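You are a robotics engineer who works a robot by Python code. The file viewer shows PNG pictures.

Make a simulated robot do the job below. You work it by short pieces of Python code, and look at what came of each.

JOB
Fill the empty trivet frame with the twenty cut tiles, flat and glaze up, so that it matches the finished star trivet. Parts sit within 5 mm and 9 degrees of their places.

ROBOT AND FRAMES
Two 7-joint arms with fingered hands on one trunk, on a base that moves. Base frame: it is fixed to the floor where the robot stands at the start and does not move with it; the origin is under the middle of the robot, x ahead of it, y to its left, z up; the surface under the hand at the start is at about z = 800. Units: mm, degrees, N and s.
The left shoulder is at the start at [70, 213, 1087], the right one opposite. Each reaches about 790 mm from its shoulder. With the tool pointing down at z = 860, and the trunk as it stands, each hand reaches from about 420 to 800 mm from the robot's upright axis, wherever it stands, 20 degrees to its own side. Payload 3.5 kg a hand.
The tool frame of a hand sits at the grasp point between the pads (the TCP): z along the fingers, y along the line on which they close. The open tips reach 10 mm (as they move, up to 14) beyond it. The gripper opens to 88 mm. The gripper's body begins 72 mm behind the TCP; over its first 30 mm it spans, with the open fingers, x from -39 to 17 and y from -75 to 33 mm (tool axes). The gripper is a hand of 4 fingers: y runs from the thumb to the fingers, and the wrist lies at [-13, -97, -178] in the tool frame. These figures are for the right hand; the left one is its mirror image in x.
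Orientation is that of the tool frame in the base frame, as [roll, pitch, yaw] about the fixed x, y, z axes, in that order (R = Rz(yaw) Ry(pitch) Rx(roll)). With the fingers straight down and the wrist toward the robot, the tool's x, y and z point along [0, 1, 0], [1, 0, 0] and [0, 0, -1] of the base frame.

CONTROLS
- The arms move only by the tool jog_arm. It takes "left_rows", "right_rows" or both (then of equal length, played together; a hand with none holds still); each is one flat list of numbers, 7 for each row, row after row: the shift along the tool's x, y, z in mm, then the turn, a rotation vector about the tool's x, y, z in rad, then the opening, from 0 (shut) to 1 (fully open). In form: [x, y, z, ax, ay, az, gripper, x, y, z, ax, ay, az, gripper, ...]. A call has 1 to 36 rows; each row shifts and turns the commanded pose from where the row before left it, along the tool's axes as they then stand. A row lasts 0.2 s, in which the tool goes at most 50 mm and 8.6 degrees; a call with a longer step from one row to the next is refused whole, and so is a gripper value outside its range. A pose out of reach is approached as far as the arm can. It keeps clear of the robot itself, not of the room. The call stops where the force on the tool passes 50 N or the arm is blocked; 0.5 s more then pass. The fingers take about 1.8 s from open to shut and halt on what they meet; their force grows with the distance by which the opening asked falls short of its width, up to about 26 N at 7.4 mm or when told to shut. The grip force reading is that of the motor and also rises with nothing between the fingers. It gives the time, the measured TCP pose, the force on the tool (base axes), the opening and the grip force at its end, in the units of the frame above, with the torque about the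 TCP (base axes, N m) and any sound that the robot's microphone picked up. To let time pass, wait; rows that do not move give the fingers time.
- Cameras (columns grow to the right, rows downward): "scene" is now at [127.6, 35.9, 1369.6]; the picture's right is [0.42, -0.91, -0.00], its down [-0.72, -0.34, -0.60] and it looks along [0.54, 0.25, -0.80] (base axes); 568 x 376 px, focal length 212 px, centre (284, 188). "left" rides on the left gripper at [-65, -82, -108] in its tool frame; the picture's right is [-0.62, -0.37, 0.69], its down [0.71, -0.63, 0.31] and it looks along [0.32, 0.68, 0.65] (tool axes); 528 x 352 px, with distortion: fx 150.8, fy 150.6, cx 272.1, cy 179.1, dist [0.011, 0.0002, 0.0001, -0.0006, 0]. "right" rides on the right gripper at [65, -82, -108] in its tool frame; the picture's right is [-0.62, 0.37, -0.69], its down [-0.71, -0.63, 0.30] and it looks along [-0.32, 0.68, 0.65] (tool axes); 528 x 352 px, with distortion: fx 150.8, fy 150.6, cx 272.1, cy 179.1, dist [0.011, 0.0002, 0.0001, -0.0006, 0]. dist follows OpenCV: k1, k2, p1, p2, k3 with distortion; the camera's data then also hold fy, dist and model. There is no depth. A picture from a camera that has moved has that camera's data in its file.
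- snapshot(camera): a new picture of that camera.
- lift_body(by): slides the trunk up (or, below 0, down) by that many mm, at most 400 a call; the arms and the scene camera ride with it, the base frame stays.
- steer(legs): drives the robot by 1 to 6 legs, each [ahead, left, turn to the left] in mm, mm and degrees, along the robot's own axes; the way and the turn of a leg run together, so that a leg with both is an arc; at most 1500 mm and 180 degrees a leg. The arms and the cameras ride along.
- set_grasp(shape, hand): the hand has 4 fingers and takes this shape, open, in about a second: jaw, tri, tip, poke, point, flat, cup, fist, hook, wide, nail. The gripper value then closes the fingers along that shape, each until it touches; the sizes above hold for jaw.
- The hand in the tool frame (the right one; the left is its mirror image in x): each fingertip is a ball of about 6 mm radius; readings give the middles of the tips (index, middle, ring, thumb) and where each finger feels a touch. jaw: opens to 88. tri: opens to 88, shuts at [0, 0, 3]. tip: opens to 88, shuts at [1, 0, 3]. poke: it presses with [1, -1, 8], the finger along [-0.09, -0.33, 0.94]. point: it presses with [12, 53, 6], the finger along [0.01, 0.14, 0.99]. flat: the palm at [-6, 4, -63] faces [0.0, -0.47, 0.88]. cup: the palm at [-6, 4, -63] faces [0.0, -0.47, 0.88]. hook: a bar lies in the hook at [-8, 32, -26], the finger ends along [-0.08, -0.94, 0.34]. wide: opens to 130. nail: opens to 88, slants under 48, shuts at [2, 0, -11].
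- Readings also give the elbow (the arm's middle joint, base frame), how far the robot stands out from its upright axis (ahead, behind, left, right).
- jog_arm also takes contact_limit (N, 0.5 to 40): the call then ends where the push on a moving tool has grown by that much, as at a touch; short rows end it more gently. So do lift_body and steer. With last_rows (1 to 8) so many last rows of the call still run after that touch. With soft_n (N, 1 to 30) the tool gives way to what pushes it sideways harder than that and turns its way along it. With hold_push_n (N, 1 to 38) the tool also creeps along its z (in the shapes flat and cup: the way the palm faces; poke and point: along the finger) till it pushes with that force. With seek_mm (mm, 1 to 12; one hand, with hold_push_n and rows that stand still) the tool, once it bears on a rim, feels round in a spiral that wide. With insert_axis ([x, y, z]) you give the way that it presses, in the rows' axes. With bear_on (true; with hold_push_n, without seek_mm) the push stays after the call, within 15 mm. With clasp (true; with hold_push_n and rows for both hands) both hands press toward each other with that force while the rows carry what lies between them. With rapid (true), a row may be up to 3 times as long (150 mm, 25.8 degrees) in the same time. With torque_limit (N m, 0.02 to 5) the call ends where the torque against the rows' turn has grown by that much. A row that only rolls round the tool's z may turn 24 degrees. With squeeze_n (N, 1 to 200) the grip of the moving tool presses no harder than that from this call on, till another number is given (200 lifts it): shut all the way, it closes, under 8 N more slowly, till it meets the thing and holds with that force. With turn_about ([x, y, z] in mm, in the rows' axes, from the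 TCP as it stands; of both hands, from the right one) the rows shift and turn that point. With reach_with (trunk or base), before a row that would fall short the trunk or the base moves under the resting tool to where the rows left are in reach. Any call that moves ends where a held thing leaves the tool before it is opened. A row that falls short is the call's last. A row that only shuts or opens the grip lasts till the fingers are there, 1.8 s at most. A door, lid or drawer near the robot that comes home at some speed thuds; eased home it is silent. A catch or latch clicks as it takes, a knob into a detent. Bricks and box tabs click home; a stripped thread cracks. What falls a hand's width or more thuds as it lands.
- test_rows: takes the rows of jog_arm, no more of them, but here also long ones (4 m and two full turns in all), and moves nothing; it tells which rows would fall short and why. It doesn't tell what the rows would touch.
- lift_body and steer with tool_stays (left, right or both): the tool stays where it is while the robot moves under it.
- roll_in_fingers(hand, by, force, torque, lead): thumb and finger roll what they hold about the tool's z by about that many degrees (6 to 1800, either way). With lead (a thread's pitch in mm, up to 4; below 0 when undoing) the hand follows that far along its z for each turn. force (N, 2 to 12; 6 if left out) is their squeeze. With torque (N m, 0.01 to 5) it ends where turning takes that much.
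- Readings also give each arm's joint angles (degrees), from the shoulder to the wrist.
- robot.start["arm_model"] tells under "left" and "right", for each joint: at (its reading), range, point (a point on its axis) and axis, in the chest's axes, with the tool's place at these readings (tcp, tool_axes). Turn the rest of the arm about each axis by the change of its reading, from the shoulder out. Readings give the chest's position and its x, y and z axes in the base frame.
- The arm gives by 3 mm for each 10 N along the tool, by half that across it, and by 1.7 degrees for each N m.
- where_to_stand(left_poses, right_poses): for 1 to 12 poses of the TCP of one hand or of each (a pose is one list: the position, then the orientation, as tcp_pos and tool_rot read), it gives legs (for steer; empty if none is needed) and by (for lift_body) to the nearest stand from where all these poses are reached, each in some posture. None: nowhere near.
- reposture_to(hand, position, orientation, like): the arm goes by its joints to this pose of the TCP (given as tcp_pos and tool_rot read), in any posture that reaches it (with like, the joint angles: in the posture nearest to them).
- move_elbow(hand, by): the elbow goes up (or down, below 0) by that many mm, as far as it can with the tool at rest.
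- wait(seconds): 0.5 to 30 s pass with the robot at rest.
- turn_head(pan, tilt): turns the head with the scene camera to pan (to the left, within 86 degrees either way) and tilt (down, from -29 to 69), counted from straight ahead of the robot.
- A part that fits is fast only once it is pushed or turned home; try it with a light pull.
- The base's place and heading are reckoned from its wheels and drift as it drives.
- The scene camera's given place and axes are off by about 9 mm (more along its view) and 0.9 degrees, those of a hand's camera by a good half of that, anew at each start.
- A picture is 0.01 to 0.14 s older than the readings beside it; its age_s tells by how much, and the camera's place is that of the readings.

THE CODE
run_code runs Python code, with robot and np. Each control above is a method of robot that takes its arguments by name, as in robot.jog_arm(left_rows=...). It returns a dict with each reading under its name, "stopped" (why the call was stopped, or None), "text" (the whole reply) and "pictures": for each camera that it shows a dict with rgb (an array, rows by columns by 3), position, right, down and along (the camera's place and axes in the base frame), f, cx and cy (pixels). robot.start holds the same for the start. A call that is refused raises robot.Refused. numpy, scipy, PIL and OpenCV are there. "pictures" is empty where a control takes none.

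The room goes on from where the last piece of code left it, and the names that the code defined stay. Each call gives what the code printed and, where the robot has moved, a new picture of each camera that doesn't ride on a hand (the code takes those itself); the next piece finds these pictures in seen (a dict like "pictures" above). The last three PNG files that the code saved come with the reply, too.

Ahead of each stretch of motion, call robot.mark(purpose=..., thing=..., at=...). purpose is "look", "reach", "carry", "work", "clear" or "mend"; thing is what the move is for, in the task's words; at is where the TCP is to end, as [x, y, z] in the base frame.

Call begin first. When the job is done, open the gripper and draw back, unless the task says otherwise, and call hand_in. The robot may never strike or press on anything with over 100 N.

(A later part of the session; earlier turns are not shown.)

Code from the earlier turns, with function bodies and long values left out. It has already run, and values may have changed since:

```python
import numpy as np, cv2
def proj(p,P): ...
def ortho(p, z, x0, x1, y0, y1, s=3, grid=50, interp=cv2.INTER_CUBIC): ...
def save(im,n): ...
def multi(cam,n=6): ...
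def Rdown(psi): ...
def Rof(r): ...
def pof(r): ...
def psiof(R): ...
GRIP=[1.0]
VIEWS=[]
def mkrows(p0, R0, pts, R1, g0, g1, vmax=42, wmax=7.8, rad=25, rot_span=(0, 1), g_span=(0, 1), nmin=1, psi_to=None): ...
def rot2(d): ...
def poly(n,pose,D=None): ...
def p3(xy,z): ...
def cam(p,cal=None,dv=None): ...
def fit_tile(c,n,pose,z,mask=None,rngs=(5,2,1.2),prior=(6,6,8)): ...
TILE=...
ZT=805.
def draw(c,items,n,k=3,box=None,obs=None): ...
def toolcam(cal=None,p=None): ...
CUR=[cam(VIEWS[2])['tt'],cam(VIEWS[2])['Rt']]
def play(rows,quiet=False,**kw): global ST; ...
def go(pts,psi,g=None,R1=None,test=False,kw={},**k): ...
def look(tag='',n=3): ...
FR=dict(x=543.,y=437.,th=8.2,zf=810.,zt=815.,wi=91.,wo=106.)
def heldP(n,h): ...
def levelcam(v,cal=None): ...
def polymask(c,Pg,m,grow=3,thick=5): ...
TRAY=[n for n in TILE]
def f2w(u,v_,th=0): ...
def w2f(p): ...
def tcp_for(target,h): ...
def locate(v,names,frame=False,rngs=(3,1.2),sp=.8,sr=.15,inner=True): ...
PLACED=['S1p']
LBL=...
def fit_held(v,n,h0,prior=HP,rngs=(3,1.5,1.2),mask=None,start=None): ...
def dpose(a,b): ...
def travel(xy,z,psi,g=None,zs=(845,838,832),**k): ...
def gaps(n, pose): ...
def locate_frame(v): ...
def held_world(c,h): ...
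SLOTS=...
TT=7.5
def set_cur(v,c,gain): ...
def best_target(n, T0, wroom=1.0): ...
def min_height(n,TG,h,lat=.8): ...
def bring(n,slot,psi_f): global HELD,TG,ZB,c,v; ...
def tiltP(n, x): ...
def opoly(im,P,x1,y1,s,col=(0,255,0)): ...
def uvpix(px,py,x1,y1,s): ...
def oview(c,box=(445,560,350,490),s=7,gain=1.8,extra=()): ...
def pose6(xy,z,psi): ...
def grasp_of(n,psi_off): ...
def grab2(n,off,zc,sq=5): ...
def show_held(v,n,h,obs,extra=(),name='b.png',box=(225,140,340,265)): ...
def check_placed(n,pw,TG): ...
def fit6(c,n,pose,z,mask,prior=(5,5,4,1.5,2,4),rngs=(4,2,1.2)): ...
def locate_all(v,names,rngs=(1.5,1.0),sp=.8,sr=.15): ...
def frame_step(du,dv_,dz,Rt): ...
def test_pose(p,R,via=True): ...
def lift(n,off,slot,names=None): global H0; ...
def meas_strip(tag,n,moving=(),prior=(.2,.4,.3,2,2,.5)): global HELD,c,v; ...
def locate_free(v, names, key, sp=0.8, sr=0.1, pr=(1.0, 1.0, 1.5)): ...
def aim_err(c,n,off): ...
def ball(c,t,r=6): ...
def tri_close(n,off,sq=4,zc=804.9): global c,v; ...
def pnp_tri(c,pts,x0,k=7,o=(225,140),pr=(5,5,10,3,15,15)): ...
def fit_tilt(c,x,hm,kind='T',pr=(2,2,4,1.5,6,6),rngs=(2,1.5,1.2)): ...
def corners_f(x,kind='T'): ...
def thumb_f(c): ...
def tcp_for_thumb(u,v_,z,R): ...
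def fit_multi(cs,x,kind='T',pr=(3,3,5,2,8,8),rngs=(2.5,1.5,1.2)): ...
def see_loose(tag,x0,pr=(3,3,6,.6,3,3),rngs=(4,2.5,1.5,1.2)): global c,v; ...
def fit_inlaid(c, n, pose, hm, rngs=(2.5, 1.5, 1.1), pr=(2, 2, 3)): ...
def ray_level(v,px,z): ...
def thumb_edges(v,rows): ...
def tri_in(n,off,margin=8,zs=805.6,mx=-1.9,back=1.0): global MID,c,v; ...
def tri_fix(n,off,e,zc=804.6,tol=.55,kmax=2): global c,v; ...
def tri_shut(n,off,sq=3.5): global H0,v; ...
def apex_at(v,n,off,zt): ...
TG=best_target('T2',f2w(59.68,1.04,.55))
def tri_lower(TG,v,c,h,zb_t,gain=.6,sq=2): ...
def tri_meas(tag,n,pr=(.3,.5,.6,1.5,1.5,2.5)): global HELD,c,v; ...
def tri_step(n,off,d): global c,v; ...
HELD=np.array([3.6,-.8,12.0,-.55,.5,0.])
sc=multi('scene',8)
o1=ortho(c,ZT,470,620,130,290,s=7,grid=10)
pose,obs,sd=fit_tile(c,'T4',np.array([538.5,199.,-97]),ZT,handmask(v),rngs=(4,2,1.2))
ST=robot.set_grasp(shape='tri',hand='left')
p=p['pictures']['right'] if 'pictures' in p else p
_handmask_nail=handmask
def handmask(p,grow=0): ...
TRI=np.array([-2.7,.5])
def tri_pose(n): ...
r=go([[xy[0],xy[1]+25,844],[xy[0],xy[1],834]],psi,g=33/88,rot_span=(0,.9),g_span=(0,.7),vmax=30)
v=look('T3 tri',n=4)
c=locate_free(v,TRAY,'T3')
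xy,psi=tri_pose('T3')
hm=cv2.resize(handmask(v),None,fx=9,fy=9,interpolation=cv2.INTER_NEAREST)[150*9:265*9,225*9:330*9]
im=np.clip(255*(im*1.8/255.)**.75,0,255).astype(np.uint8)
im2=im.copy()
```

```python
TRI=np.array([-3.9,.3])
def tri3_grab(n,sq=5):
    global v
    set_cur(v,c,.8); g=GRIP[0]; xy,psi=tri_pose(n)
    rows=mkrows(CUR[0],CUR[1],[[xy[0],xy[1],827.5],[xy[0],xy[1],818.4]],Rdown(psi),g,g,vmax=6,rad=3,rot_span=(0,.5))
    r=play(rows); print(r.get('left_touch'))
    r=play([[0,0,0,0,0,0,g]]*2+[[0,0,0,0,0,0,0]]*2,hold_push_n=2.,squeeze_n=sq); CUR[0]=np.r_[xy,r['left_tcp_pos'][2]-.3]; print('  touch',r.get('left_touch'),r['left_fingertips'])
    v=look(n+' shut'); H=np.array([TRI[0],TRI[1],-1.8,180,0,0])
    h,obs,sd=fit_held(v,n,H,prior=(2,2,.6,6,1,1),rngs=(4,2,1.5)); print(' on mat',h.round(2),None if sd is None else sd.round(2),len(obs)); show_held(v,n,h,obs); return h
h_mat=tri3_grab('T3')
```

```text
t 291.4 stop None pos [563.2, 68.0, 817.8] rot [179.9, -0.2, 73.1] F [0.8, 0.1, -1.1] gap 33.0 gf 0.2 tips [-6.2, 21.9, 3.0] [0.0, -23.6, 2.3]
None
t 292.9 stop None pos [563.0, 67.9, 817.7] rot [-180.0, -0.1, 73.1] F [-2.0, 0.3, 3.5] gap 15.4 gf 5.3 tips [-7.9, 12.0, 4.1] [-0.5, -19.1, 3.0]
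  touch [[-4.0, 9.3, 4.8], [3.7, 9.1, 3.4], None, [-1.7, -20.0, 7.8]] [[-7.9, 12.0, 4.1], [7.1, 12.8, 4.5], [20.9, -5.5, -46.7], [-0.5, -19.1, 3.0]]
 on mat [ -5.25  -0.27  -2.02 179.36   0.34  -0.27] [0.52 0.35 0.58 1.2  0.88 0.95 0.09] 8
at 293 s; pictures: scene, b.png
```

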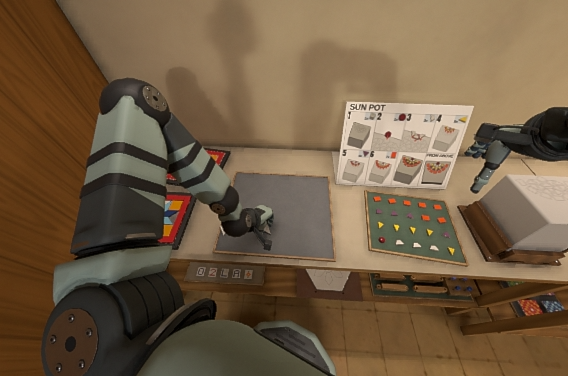

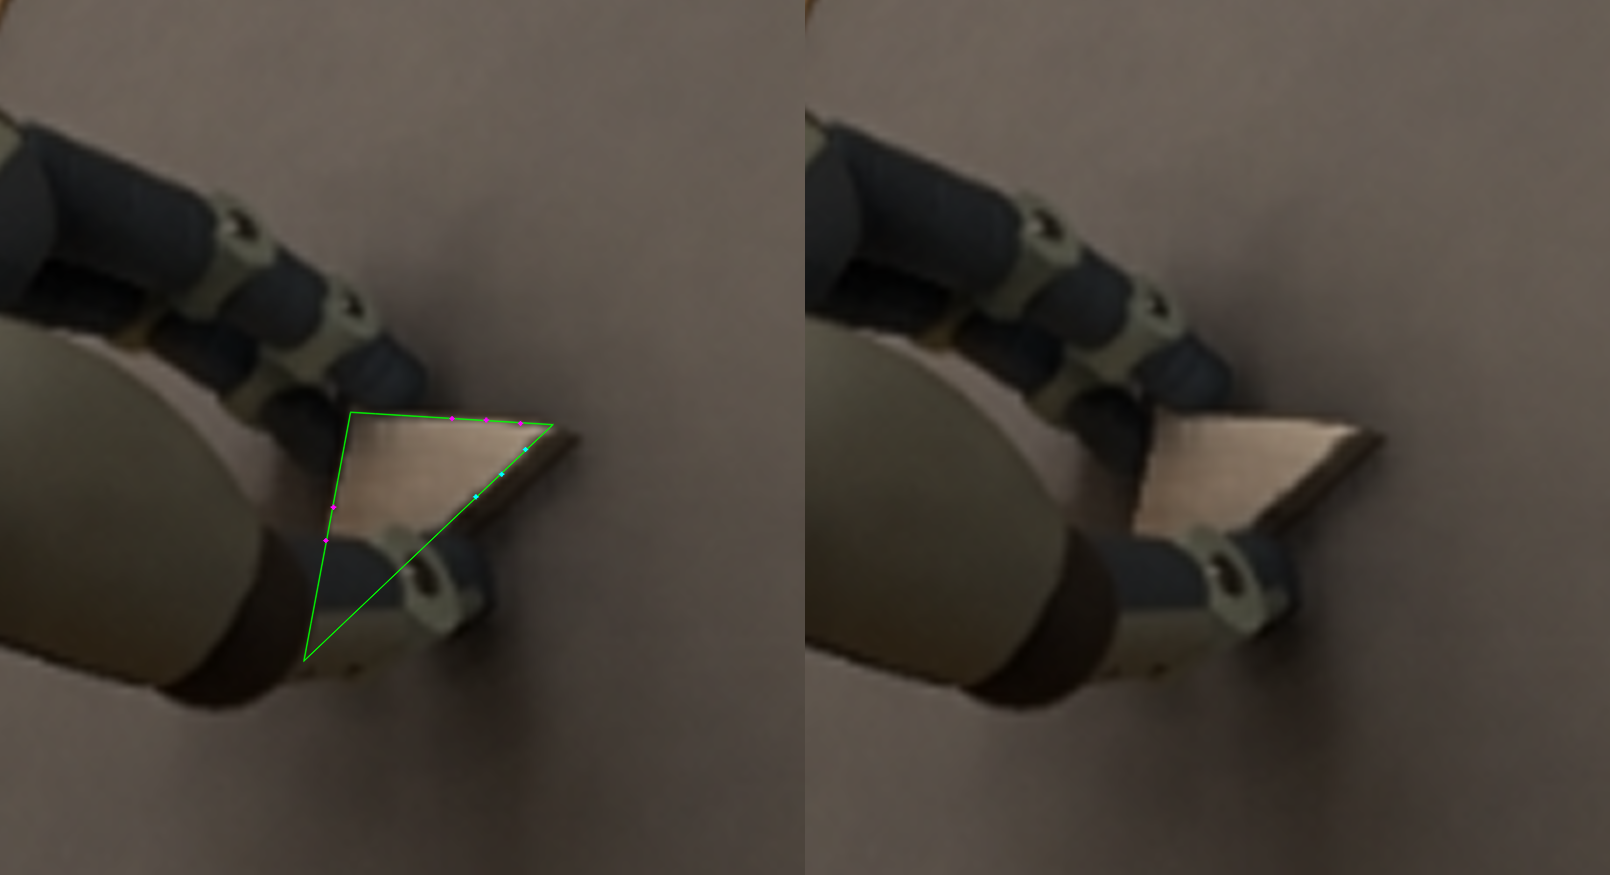

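```python
def tri3_lift(n,slot,h0):
    global v,c,HELD
    robot.mark(purpose='carry',thing=LBL[n[0]],at=[float(slot[0]),float(slot[1]),830.])
    r=play([[0,0,-8,0,0,0,0]]*2); print('  touch',r.get('left_touch'),r['left_fingertips'])
    if r['stopped']: raise RuntimeError('lost?')
    if n in TRAY: TRAY.remove(n)
    v=look(n+' lifted'); h,obs,sd=fit_held(v,n,h0,prior=(1,1,1,3,3,3),rngs=(3,2,1.2)); print(' held',h.round(2),sd.round(2),len(obs)); show_held(v,n,h,obs,name='a.png')
    v['dv']=np.zeros(6); c=cam(v); set_cur(v,c,.5); HELD=h
tri3_lift('T3',f2w(*SLOTS['Tt2']),h_mat)
```

```text
t 294.4 stop None pos [560.6, 66.3, 830.6] rot [179.9, -0.1, 73.1] F [0.0, 0.3, 0.7] gap 15.6 gf 4.4 tips [-6.8, 13.6, 4.1] [0.3, -17.3, 2.3]
  touch [[-3.3, 9.6, 4.5], [4.2, 9.7, 3.1], None, [0.2, -13.4, 3.0]] [[-6.8, 13.6, 4.1], [7.0, 13.1, 3.6], [20.3, -5.2, -53.1], [0.3, -17.3, 2.3]]
 held [ -3.78  -0.31  -1.31 179.05   0.07  -1.22] [0.74 0.5  1.03 1.23 2.59 2.94 0.12] 6
at 294 s; pictures: scene, a.png
```

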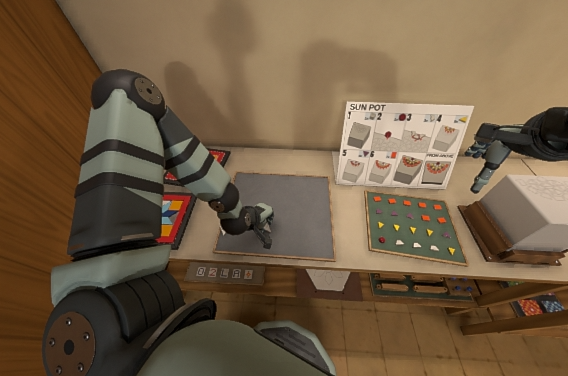

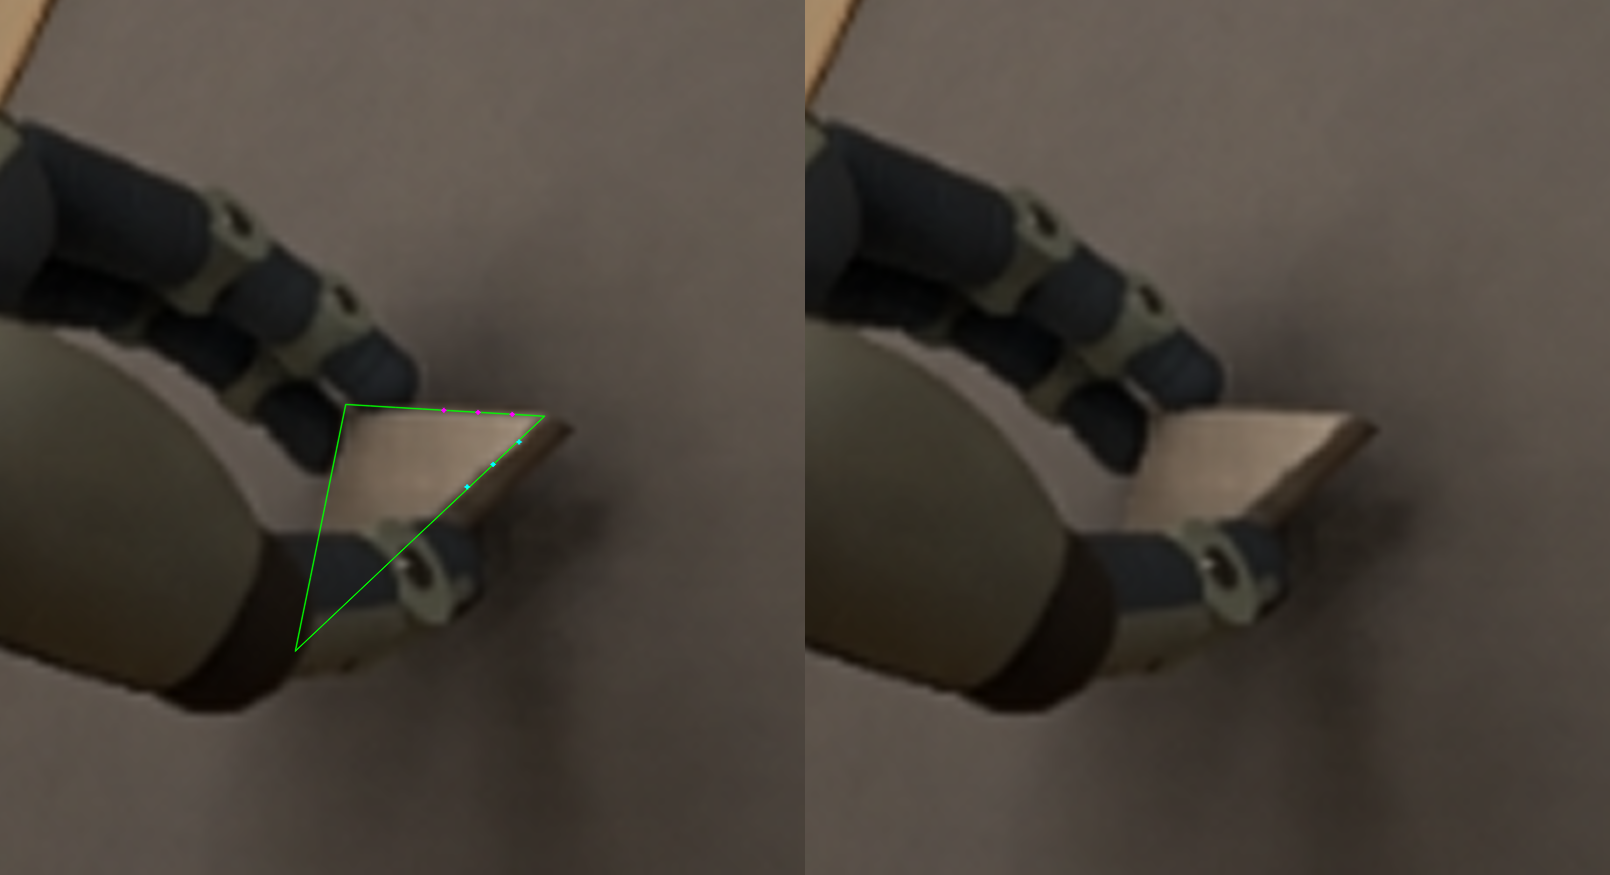

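```python
def tri3_bring(n,slot,psi_f,zb=13.):
    global TG,v,c,HELD
    T=f2w(*slot); T[2]+=360*np.round((psi_f+FR['th']-(T[2]-HELD[3]))/360); TG=T
    xy,psi=tcp_for(T,HELD); z=FR['zf']+zb-(HELD[2]-TT)
    travel(xy,z,psi,zs=(849,844),vmax=36,rot_span=(.04,.92))
    v=look(n+' pre',n=5); h,obs,sd=fit_held(v,n,HELD,prior=(.6,.6,.4,2,1.2,1.2),rngs=(2.5,1.5,1.1)); print(' held',h.round(2),'chg',(h-HELD).round(2),sd.round(2),len(obs),ST.get('left_touch')); HELD=h
    v['mask']=polymask(levelcam(v),heldP(n,h),handmask(v),grow=1,thick=7); v['hobs']=obs; v['h']=h
    c=locate_frame(v); pw,zb,Rw=held_world(c,h); print(' in frame',w2f(pw).round(2),'zb',round(zb-FR['zf'],2),'off',dpose(pw,TG).round(2)); show_held(v,n,h,obs)
HELD=np.array([-3.5,-.1,-1.7,179.1,0,0.])
tri3_bring('T3',[-59.65,.04,180.35],0)
```

```text
t 297.5 stop None pos [481.8, 437.3, 834.7] rot [179.8, -0.3, 98.0] F [-1.0, 0.1, 0.1] gap 15.6 gf 5.0 tips [-6.8, 13.6, 4.1] [0.3, -17.3, 2.3]
  rows 13 ztr 849 bow 0 q [147.3, 56.7, -74.5, 113.6, -50.7, 15.7, -58.7] elbow [390.6, 368.0, 1279.4]
 held [ -3.7   -0.24  -1.76 179.41  -0.26   0.21] chg [-0.2  -0.14 -0.06  0.31 -0.26  0.21] [0.32 0.25 0.35 0.94 0.96 1.11 0.04] 7 [[-3.7, 10.0, 4.3], [4.6, 11.1, 2.3], None, [0.5, -12.2, 3.3]]
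 loc T3 pre dv [-0.28 -0.52 -0.   -0.01  0.08 -0.09] sd [0.24 0.1  0.14] rms 0.47 n 54 | tcp [480.99 436.12 834.24] psi 7.97 vs cmd [ 0.83  2.18 -0.43]
 in frame [ -58.73    2.03 -179.69] zb 12.5 off [ 0.92  1.99 -0.04]
at 297 s; pictures: scene, b.png
```

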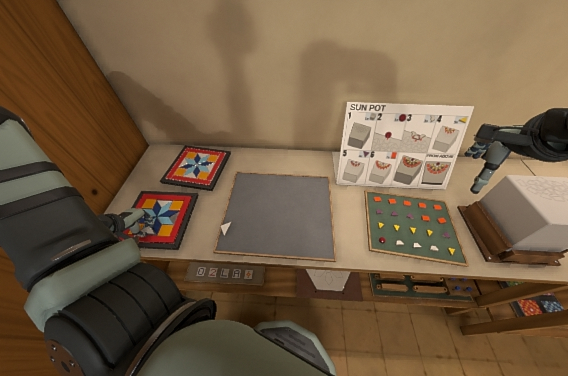

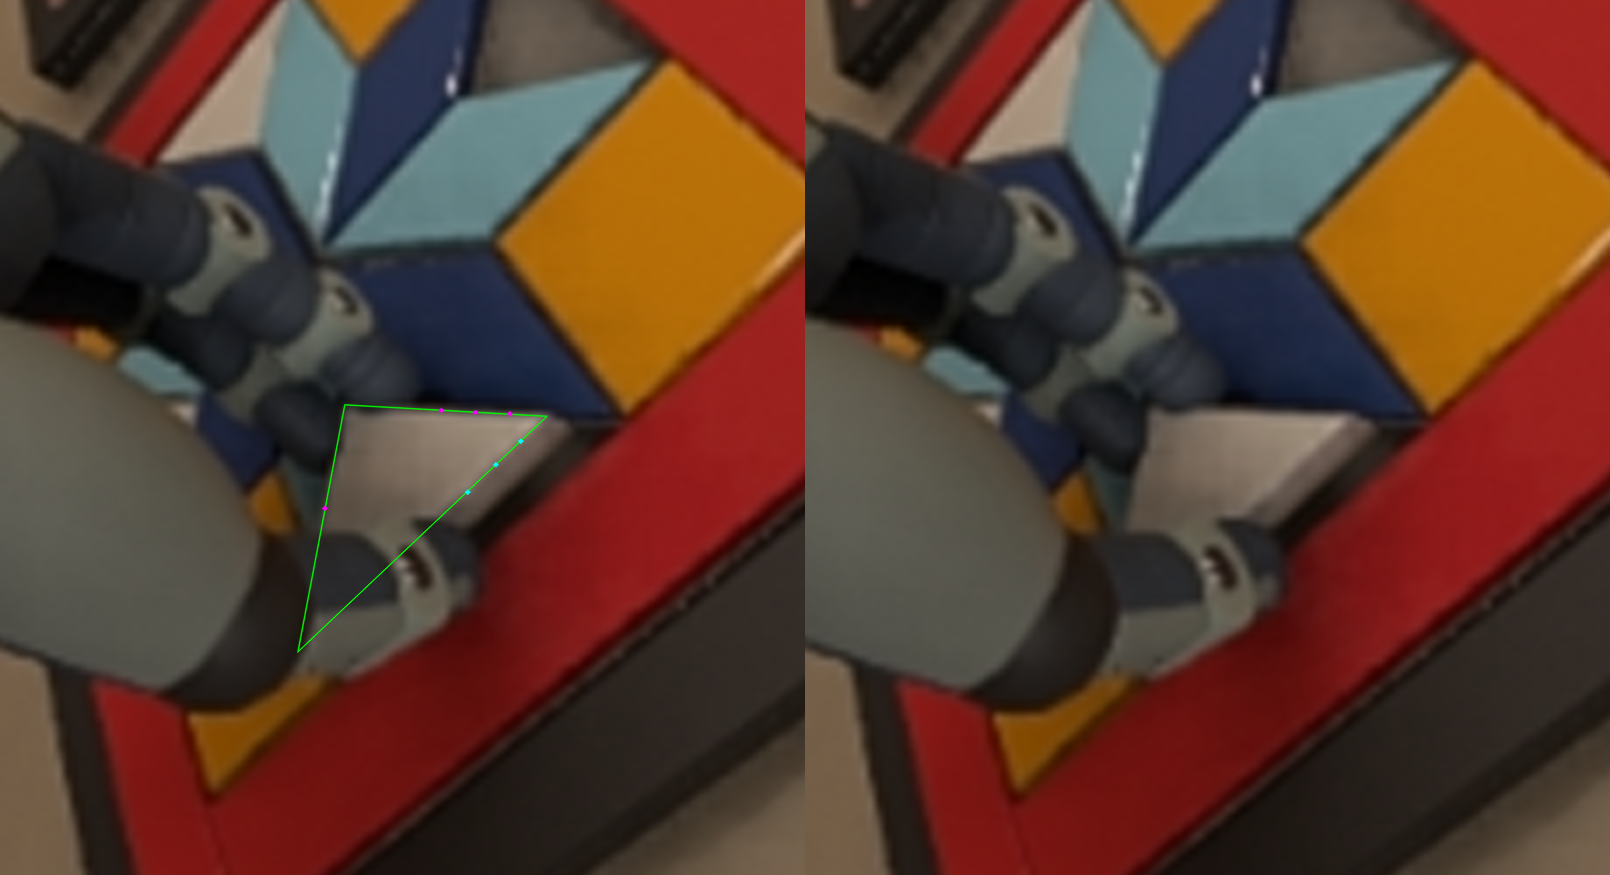

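```python
c2,_=locate_all(v,PLACED); pw,zb,_=held_world(c2,HELD); print(w2f(pw).round(2),zb-FR['zf'])
for k in ('B4p','L3p','S2p','Q1p','L2p'):
    pose,o=fit_inlaid(c2,k,TILE[k],v['mask'],rngs=(1.3,1.),pr=(.6,.6,1)); print(k,w2f(pose).round(2),dpose(pose,TILE[k]).round(2),len(o),sorted({a['e'] for a in o}))
def tri3_lower(TG,v,c,h,zb_t,gain=.6):
    set_cur(v,c,gain); pw,zb,Rw=held_world(c,h); dpsi=(TG[2]-pw[2]+45)%90-45
    off=pw[:2]-c['tt'][:2]; xy=TG[:2]-rot2(dpsi)@off; z=c['tt'][2]+FR['zf']+zb_t-zb; g=GRIP[0]
    pts=[[xy[0],xy[1],z]]
    if CUR[0][2]-z>2.5: pts=[[xy[0],xy[1],max(z+2.,CUR[0][2]-2)]]+pts
    rows=mkrows(CUR[0],CUR[1],pts,Rdown(psiof(c['Rt'])+dpsi),g,g,vmax=4,rad=1.,rot_span=(0,.5))
    return play(np.r_[rows,[[0,0,0,0,0,0,g]]])
def tri3_meas(tag,n):
    global v,c,HELD
    v=look(tag,n=5); h,obs,sd=fit_held(v,n,HELD,prior=(.25,.25,.15,.6,.4,.4),rngs=(1.5,1.1)); print(' held',h.round(2),'chg',(h-HELD).round(2),None if sd is None else sd[-1].round(2),len(obs)); HELD=h
    v['mask']=polymask(levelcam(v),heldP(n,h),handmask(v),grow=1,thick=7); v['hobs']=obs; v['h']=h
    c1=locate_frame(v); c,_=locate_all(v,PLACED); CUR[:]=[c['tt'],c['Rt']]
    pw,zb,Rw=held_world(c,HELD); print(' in frame',w2f(pw).round(2),'(free edges',w2f(held_world(c1,HELD)[0]).round(2),') zb',round(zb-FR['zf'],2),'off',dpose(pw,TG).round(2),gaps(n,pw),ST.get('left_touch'))
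    show_held(v,n,h,obs); return pw,zb-FR['zf']
r=tri3_lower(TG,v,c2,HELD,8.7); pw,zb=tri3_meas('T3 low','T3')
```

```text
loc all dv [-0.39 -0.51  0.02 -0.02  0.09 -0.09] sd [0.21 0.08 0.12] rms 0.63 76 tcp [480.88 436.12 834.26] 7.97
[ -58.83    2.04 -179.7 ] 12.518590931583162
B4p [-37.97 -15.29 113.42] [-1.87 -0.69  0.22] 5 [0, 1, 2]
L3p [-35.15  13.9   67.05] [0. 0. 0.] 0 []
S2p [-80.62 -10.69   0.39] [-0.91  0.18  0.03] 45 [0, 2, 3]
Q1p [-49.12 -49.06  -0.02] [ 0.08  0.04 -0.02] 14 [0, 1, 2, 3]
L2p [-14.14 -34.68 -23.3 ] [-0.19 -0.43 -0.9 ] 15 [0, 1, 2, 3]
t 298.5 stop None pos [480.1, 434.4, 831.4] rot [-179.8, -0.2, 98.1] F [0.5, 0.5, -0.5] gap 15.6 gf 5.1 tips [-6.8, 13.6, 4.1] [0.3, -17.3, 2.3]
 held [ -3.67  -0.22  -1.75 179.46  -0.24   0.2 ] chg [ 0.03  0.02  0.01  0.05  0.02 -0.01] 0.03 7
 loc T3 low dv [ 0.42  0.07  0.63 -0.06  0.08 -0.06] sd [0.33 0.1  0.14] rms 0.46 n 51 | tcp [480.72 433.6  830.61] psi 7.99 vs cmd [ 0.4  -0.43  0.17]
 loc all dv [ 0.17  0.07  0.68 -0.09  0.06 -0.07] sd [0.23 0.07 0.12] rms 0.59 76 tcp [480.47 433.61 830.66] 7.97
 in frame [ -59.56   -0.39 -179.65] (free edges [ -59.32   -0.42 -179.64] ) zb 8.95 off [ 0.09 -0.43  0.  ] {'L3p': 1.4, 'B4p': 0.8, 'Q1p': 2.9, 'Q4p': 2.5, 'S2p': 1.1} [[-4.6, 9.9, 4.4], [4.6, 11.0, 3.0], None, [0.1, -12.5, 3.2]]
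at 298 s; pictures: scene, b.png
```

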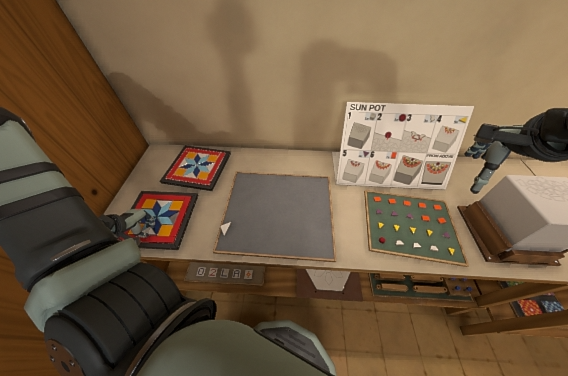

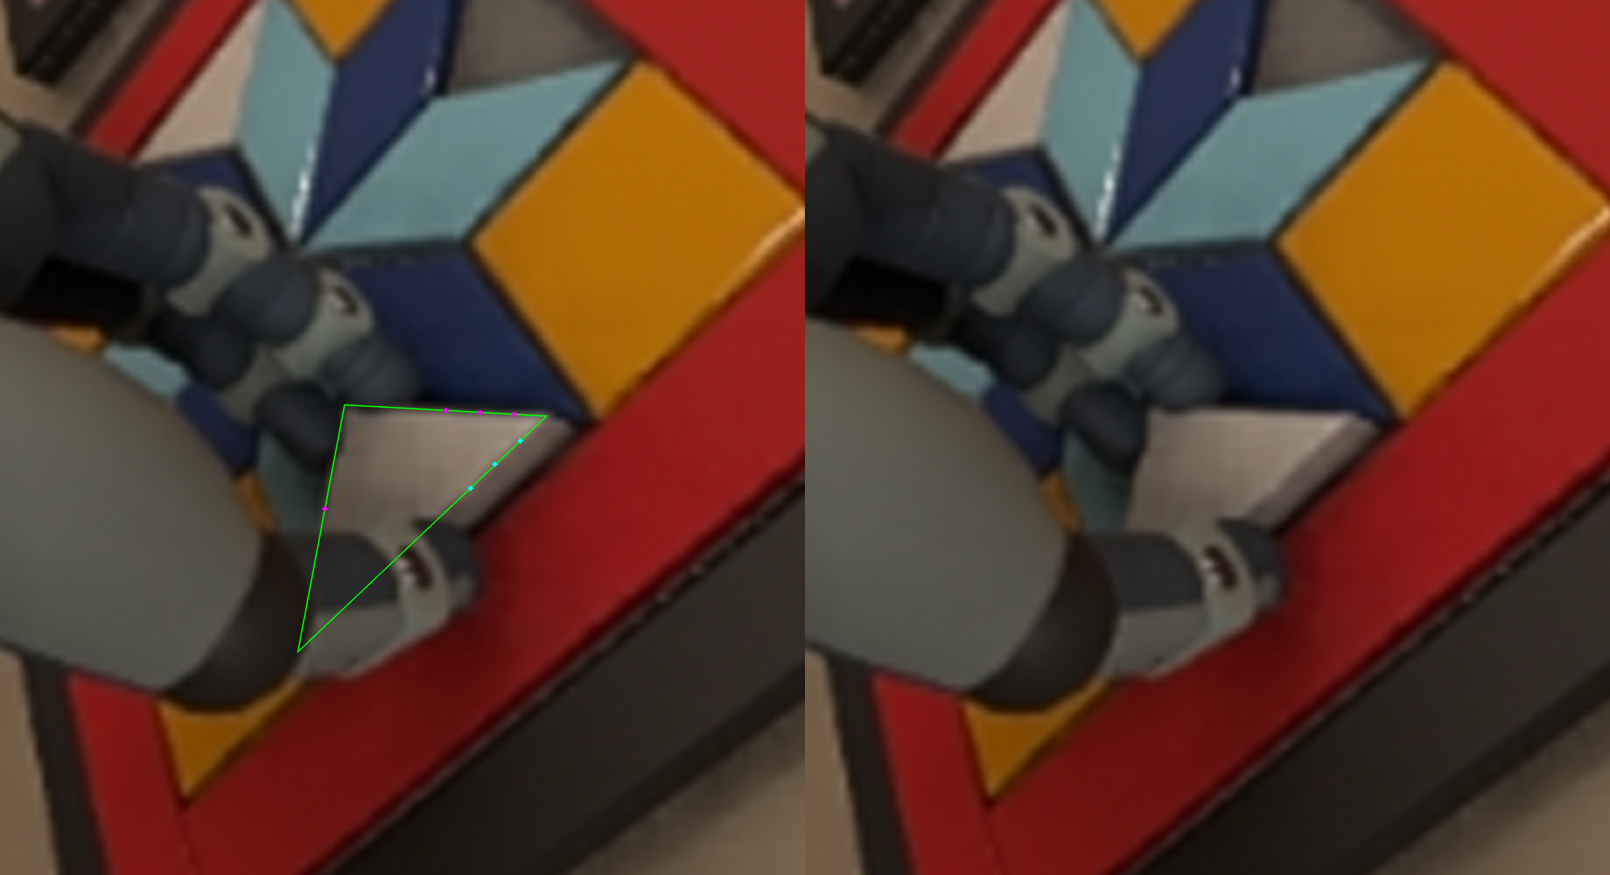

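```python
a=oview(c,box=(450,525,380,470),s=10.5,gain=2.4,extra=[poly('T3',pw)]); save(a,'a.png')
w=[w for w in VIEWS if w['tag']=='T3 pre'][-1]; save(oview(c2,box=(450,525,380,470),s=10.5,gain=2.4),'b.png')
```

```text
at 298 s; pictures: a.png, b.png
```

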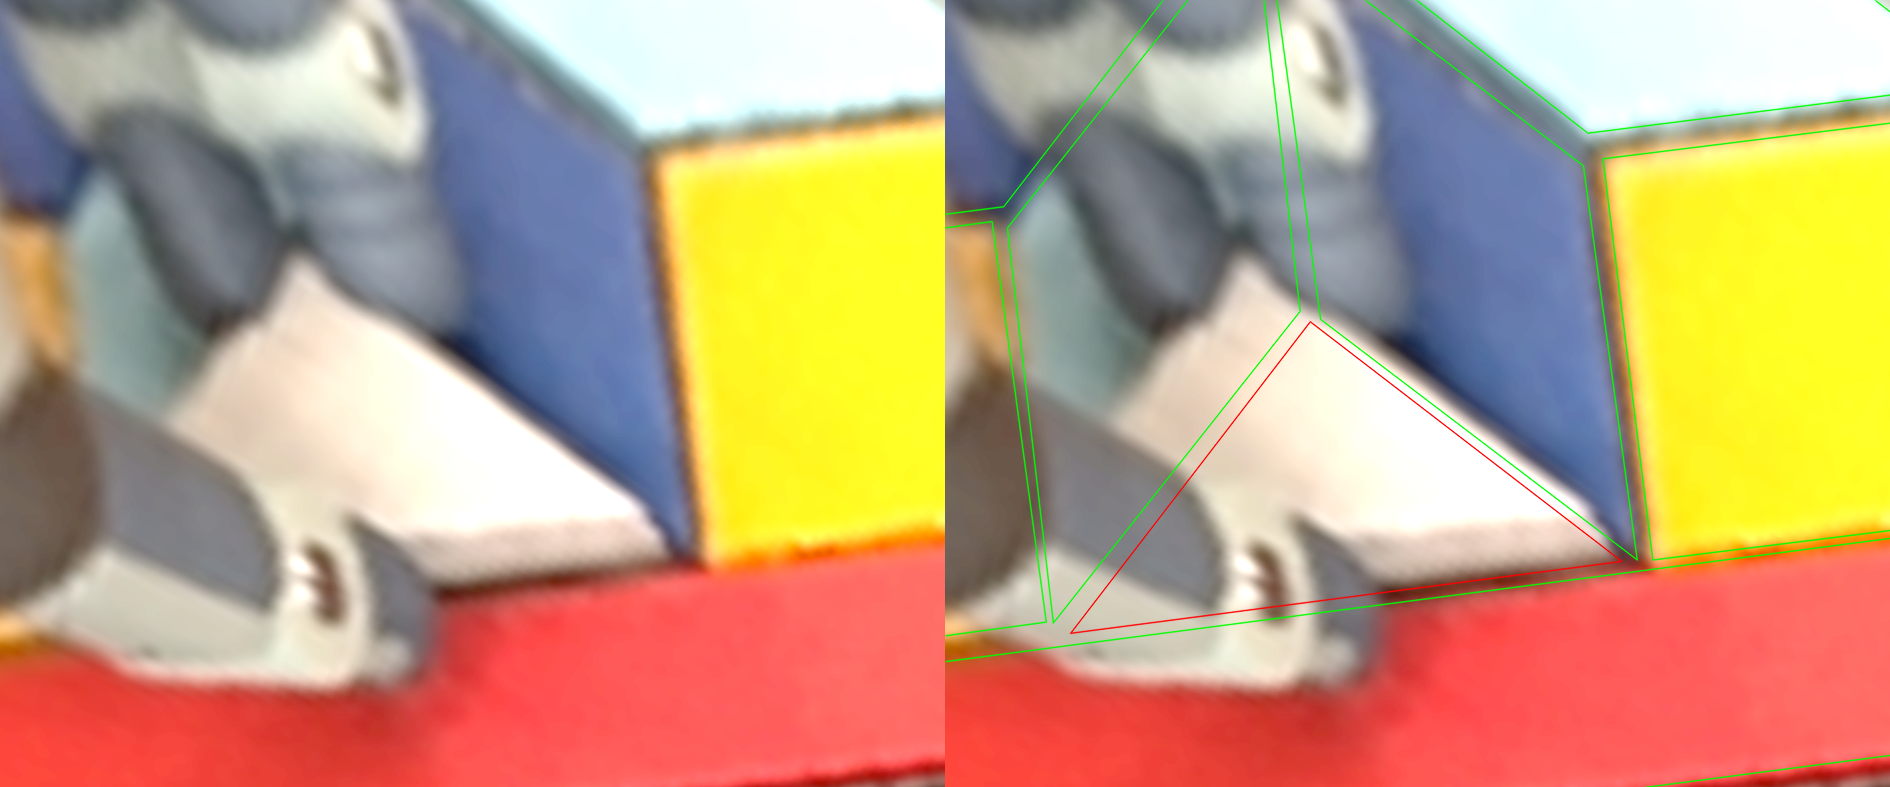

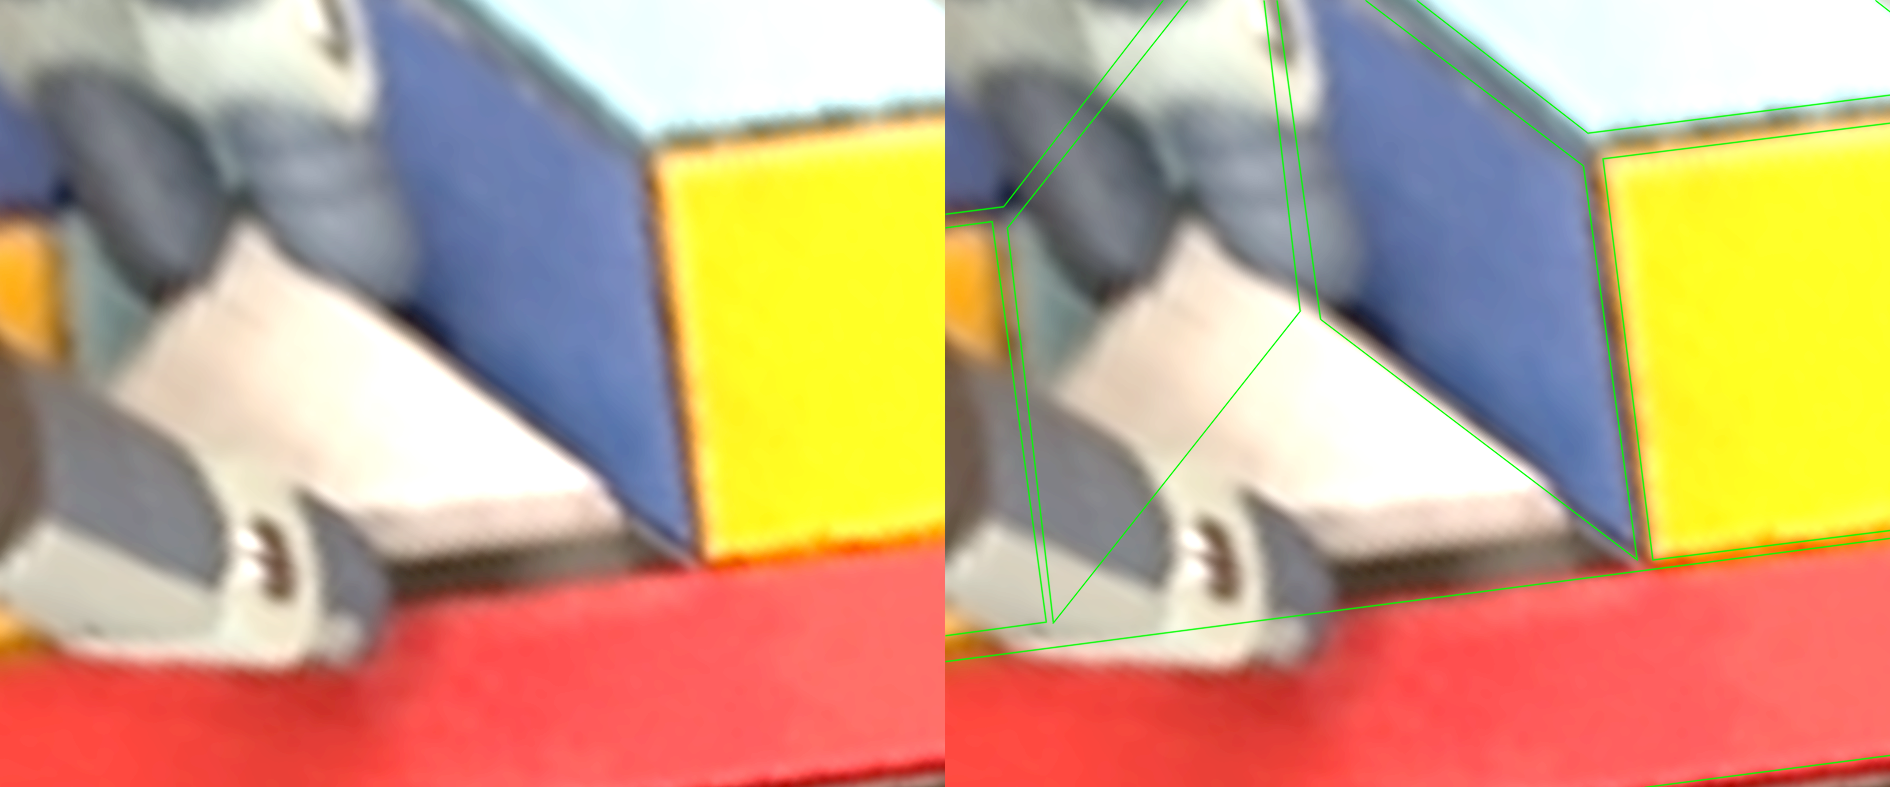

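```python
pw,zb=tri3_meas('T3 check','T3')
```

```text
 held [ -3.67  -0.19  -1.74 179.48  -0.23   0.18] chg [ 0.01  0.03  0.    0.02  0.02 -0.01] 0.03 7
 loc T3 check dv [ 0.35  0.06  0.63 -0.06  0.07 -0.06] sd [0.33 0.1  0.14] rms 0.45 n 51 | tcp [480.65 433.6  830.61] psi 7.99 vs cmd [ 0.18 -0.01 -0.05]
 loc all dv [ 0.17  0.08  0.68 -0.1   0.06 -0.07] sd [0.23 0.07 0.12] rms 0.61 76 tcp [480.46 433.61 830.66] 7.97
 in frame [ -59.56   -0.35 -179.63] (free edges [ -59.38   -0.39 -179.62] ) zb 8.96 off [ 0.09 -0.39  0.02] {'L3p': 1.4, 'B4p': 0.8, 'Q1p': 3.0, 'Q4p': 2.5, 'S2p': 1.1} [[-4.6, 9.9, 4.4], [4.6, 11.0, 3.0], None, [0.1, -12.5, 3.2]]
at 298 s; pictures: b.png
```

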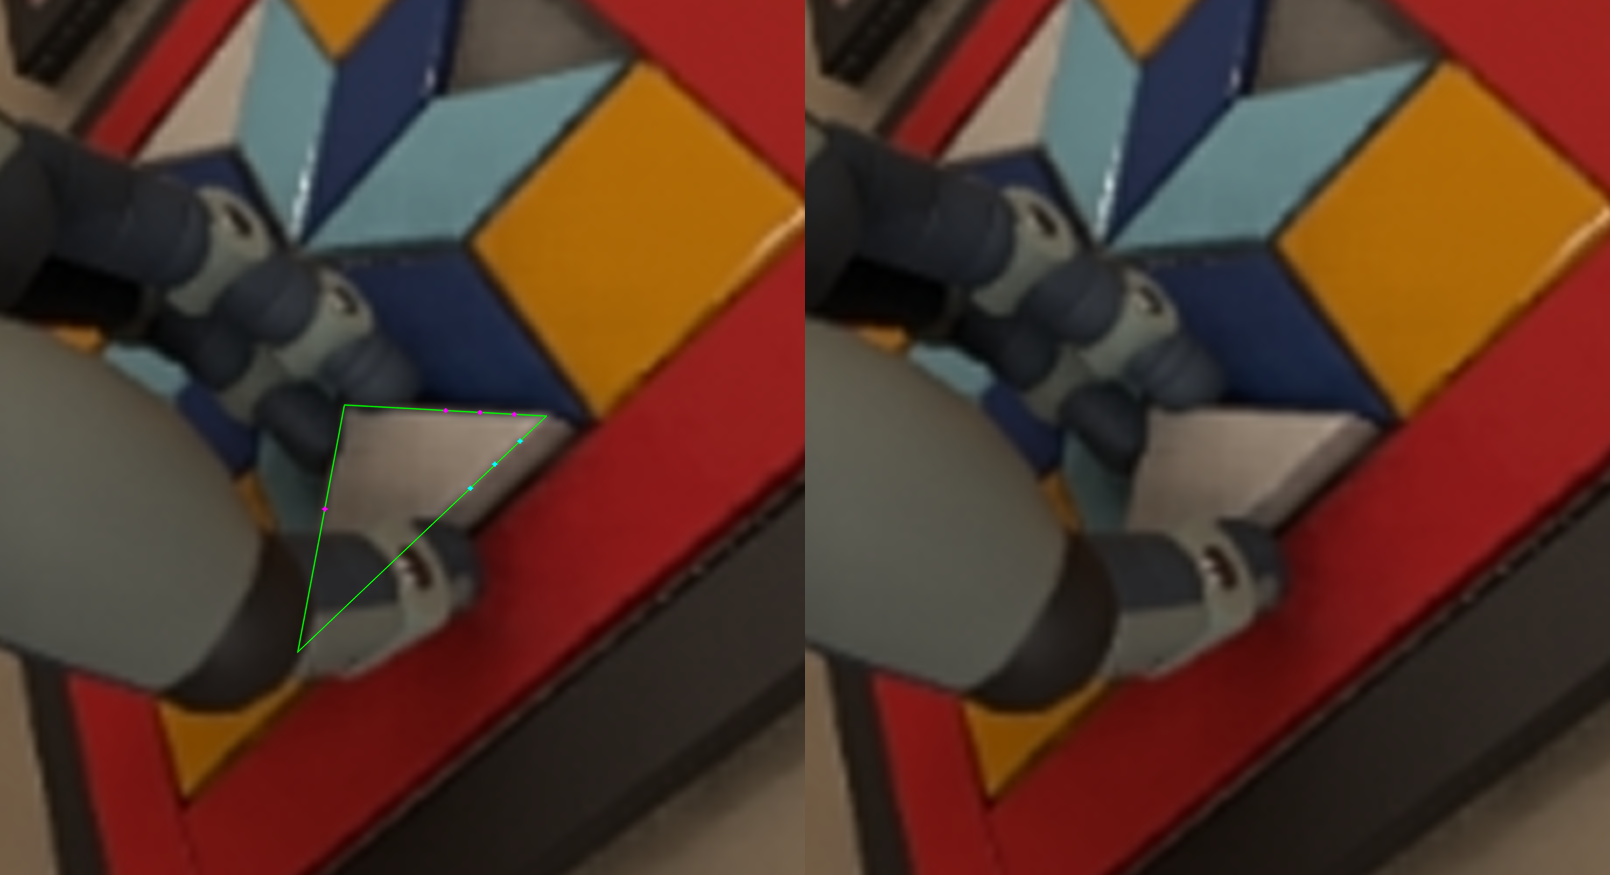

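```python
robot.mark(purpose='carry',thing=LBL['T'],at=[float(CUR[0][0]),float(CUR[0][1]),829.8])
r=tri3_lower(TG,v,c,HELD,8.1,gain=1.)
pw,zb=tri3_meas('T3 low2','T3')
```

```text
t 298.9 stop None pos [480.0, 434.4, 831.3] rot [-179.8, -0.2, 98.2] F [-0.1, 0.4, -0.3] gap 15.6 gf 5.0 tips [-6.8, 13.6, 4.1] [0.3, -17.3, 2.3]
 held [ -3.69  -0.18  -1.75 179.5   -0.18   0.16] chg [-0.02  0.   -0.01  0.03  0.05 -0.03] 0.04 7
 loc T3 low2 dv [ 0.09 -0.03  0.69 -0.04  0.07 -0.04] sd [0.32 0.1  0.14] rms 0.45 n 52 | tcp [480.28 433.43 830.58] psi 8.02 vs cmd [-0.05 -0.56  0.78]
 loc all dv [-0.36 -0.04  0.77 -0.08  0.02 -0.05] sd [0.25 0.08 0.12] rms 0.67 75 tcp [479.83 433.42 830.66] 8.01
 in frame [ -60.24   -0.47 -179.57] (free edges [ -59.79   -0.51 -179.56] ) zb 8.95 off [-0.59 -0.51  0.08] {'L3p': 1.9, 'B4p': 1.2, 'Q1p': 2.8, 'Q4p': 3.1, 'S2p': 0.4} [[-4.4, 9.9, 4.8], [4.7, 10.6, 2.3], None, [0.4, -12.3, 2.4]]
at 299 s; pictures: scene, b.png
```

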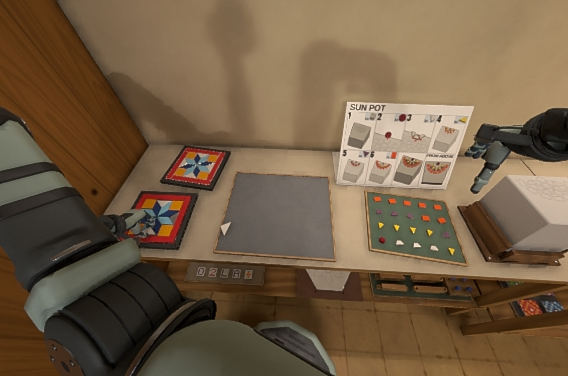

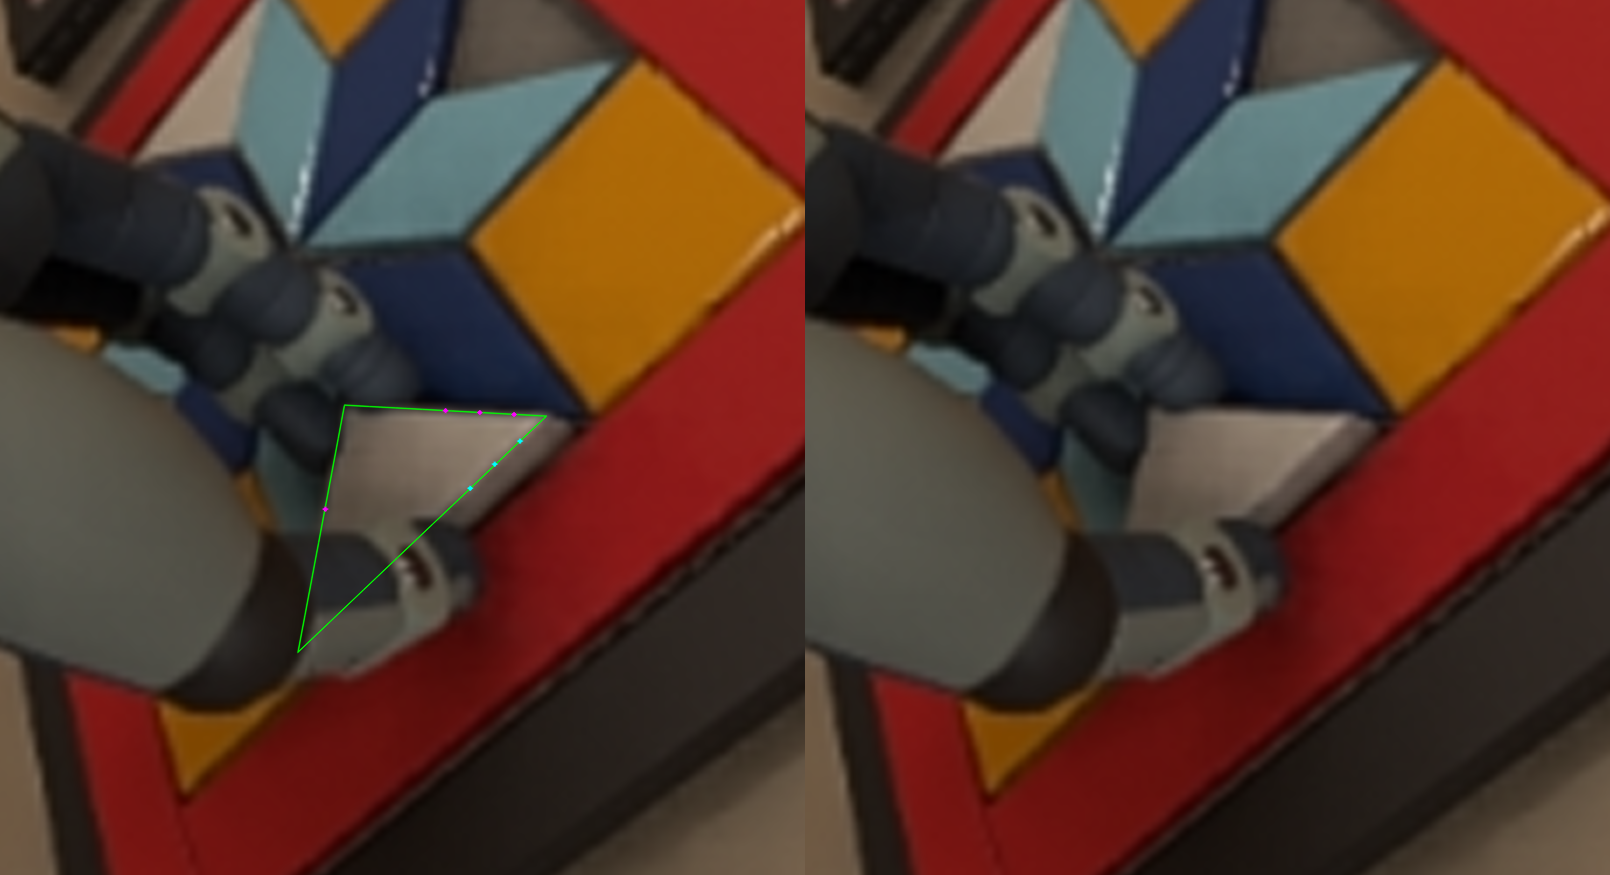

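```python
st=frame_step(0.55,0.35,-0.7,c['Rt'])
r=play([st+[0,0,0,0],[0,0,0,0,0,0,0]])
pw,zb=tri3_meas('T3 low3','T3')
```

```text
t 299.4 stop None pos [480.3, 434.8, 830.9] rot [-179.9, -0.2, 98.2] F [-0.6, -0.5, 1.2] gap 15.6 gf 5.0 tips [-7.1, 12.4, 4.3] [0.3, -17.3, 2.3]
 held [ -3.71  -0.13  -1.75 179.45  -0.18   0.15] chg [-0.02  0.05  0.   -0.05  0.   -0.01] 0.03 7
 loc T3 low3 dv [ 0.09 -0.    0.54 -0.05  0.08 -0.04] sd [0.32 0.1  0.14] rms 0.43 n 52 | tcp [480.58 433.85 830.1 ] psi 8.02 vs cmd [0.25 0.02 0.13]
 loc all dv [-0.26 -0.01  0.61 -0.09  0.05 -0.05] sd [0.24 0.08 0.11] rms 0.63 75 tcp [480.22 433.85 830.16] 8.01
 in frame [ -59.81   -0.04 -179.62] (free edges [ -59.46   -0.08 -179.61] ) zb 8.45 off [-0.16 -0.08  0.03] {'L3p': 1.3, 'B4p': 1.2, 'Q1p': 3.3, 'Q4p': 2.4, 'S2p': 0.9} [[-6.0, 9.6, 5.3], [5.2, 9.2, 3.3], None, [-0.3, -12.4, 3.0]]
at 299 s; pictures: scene, b.png
```

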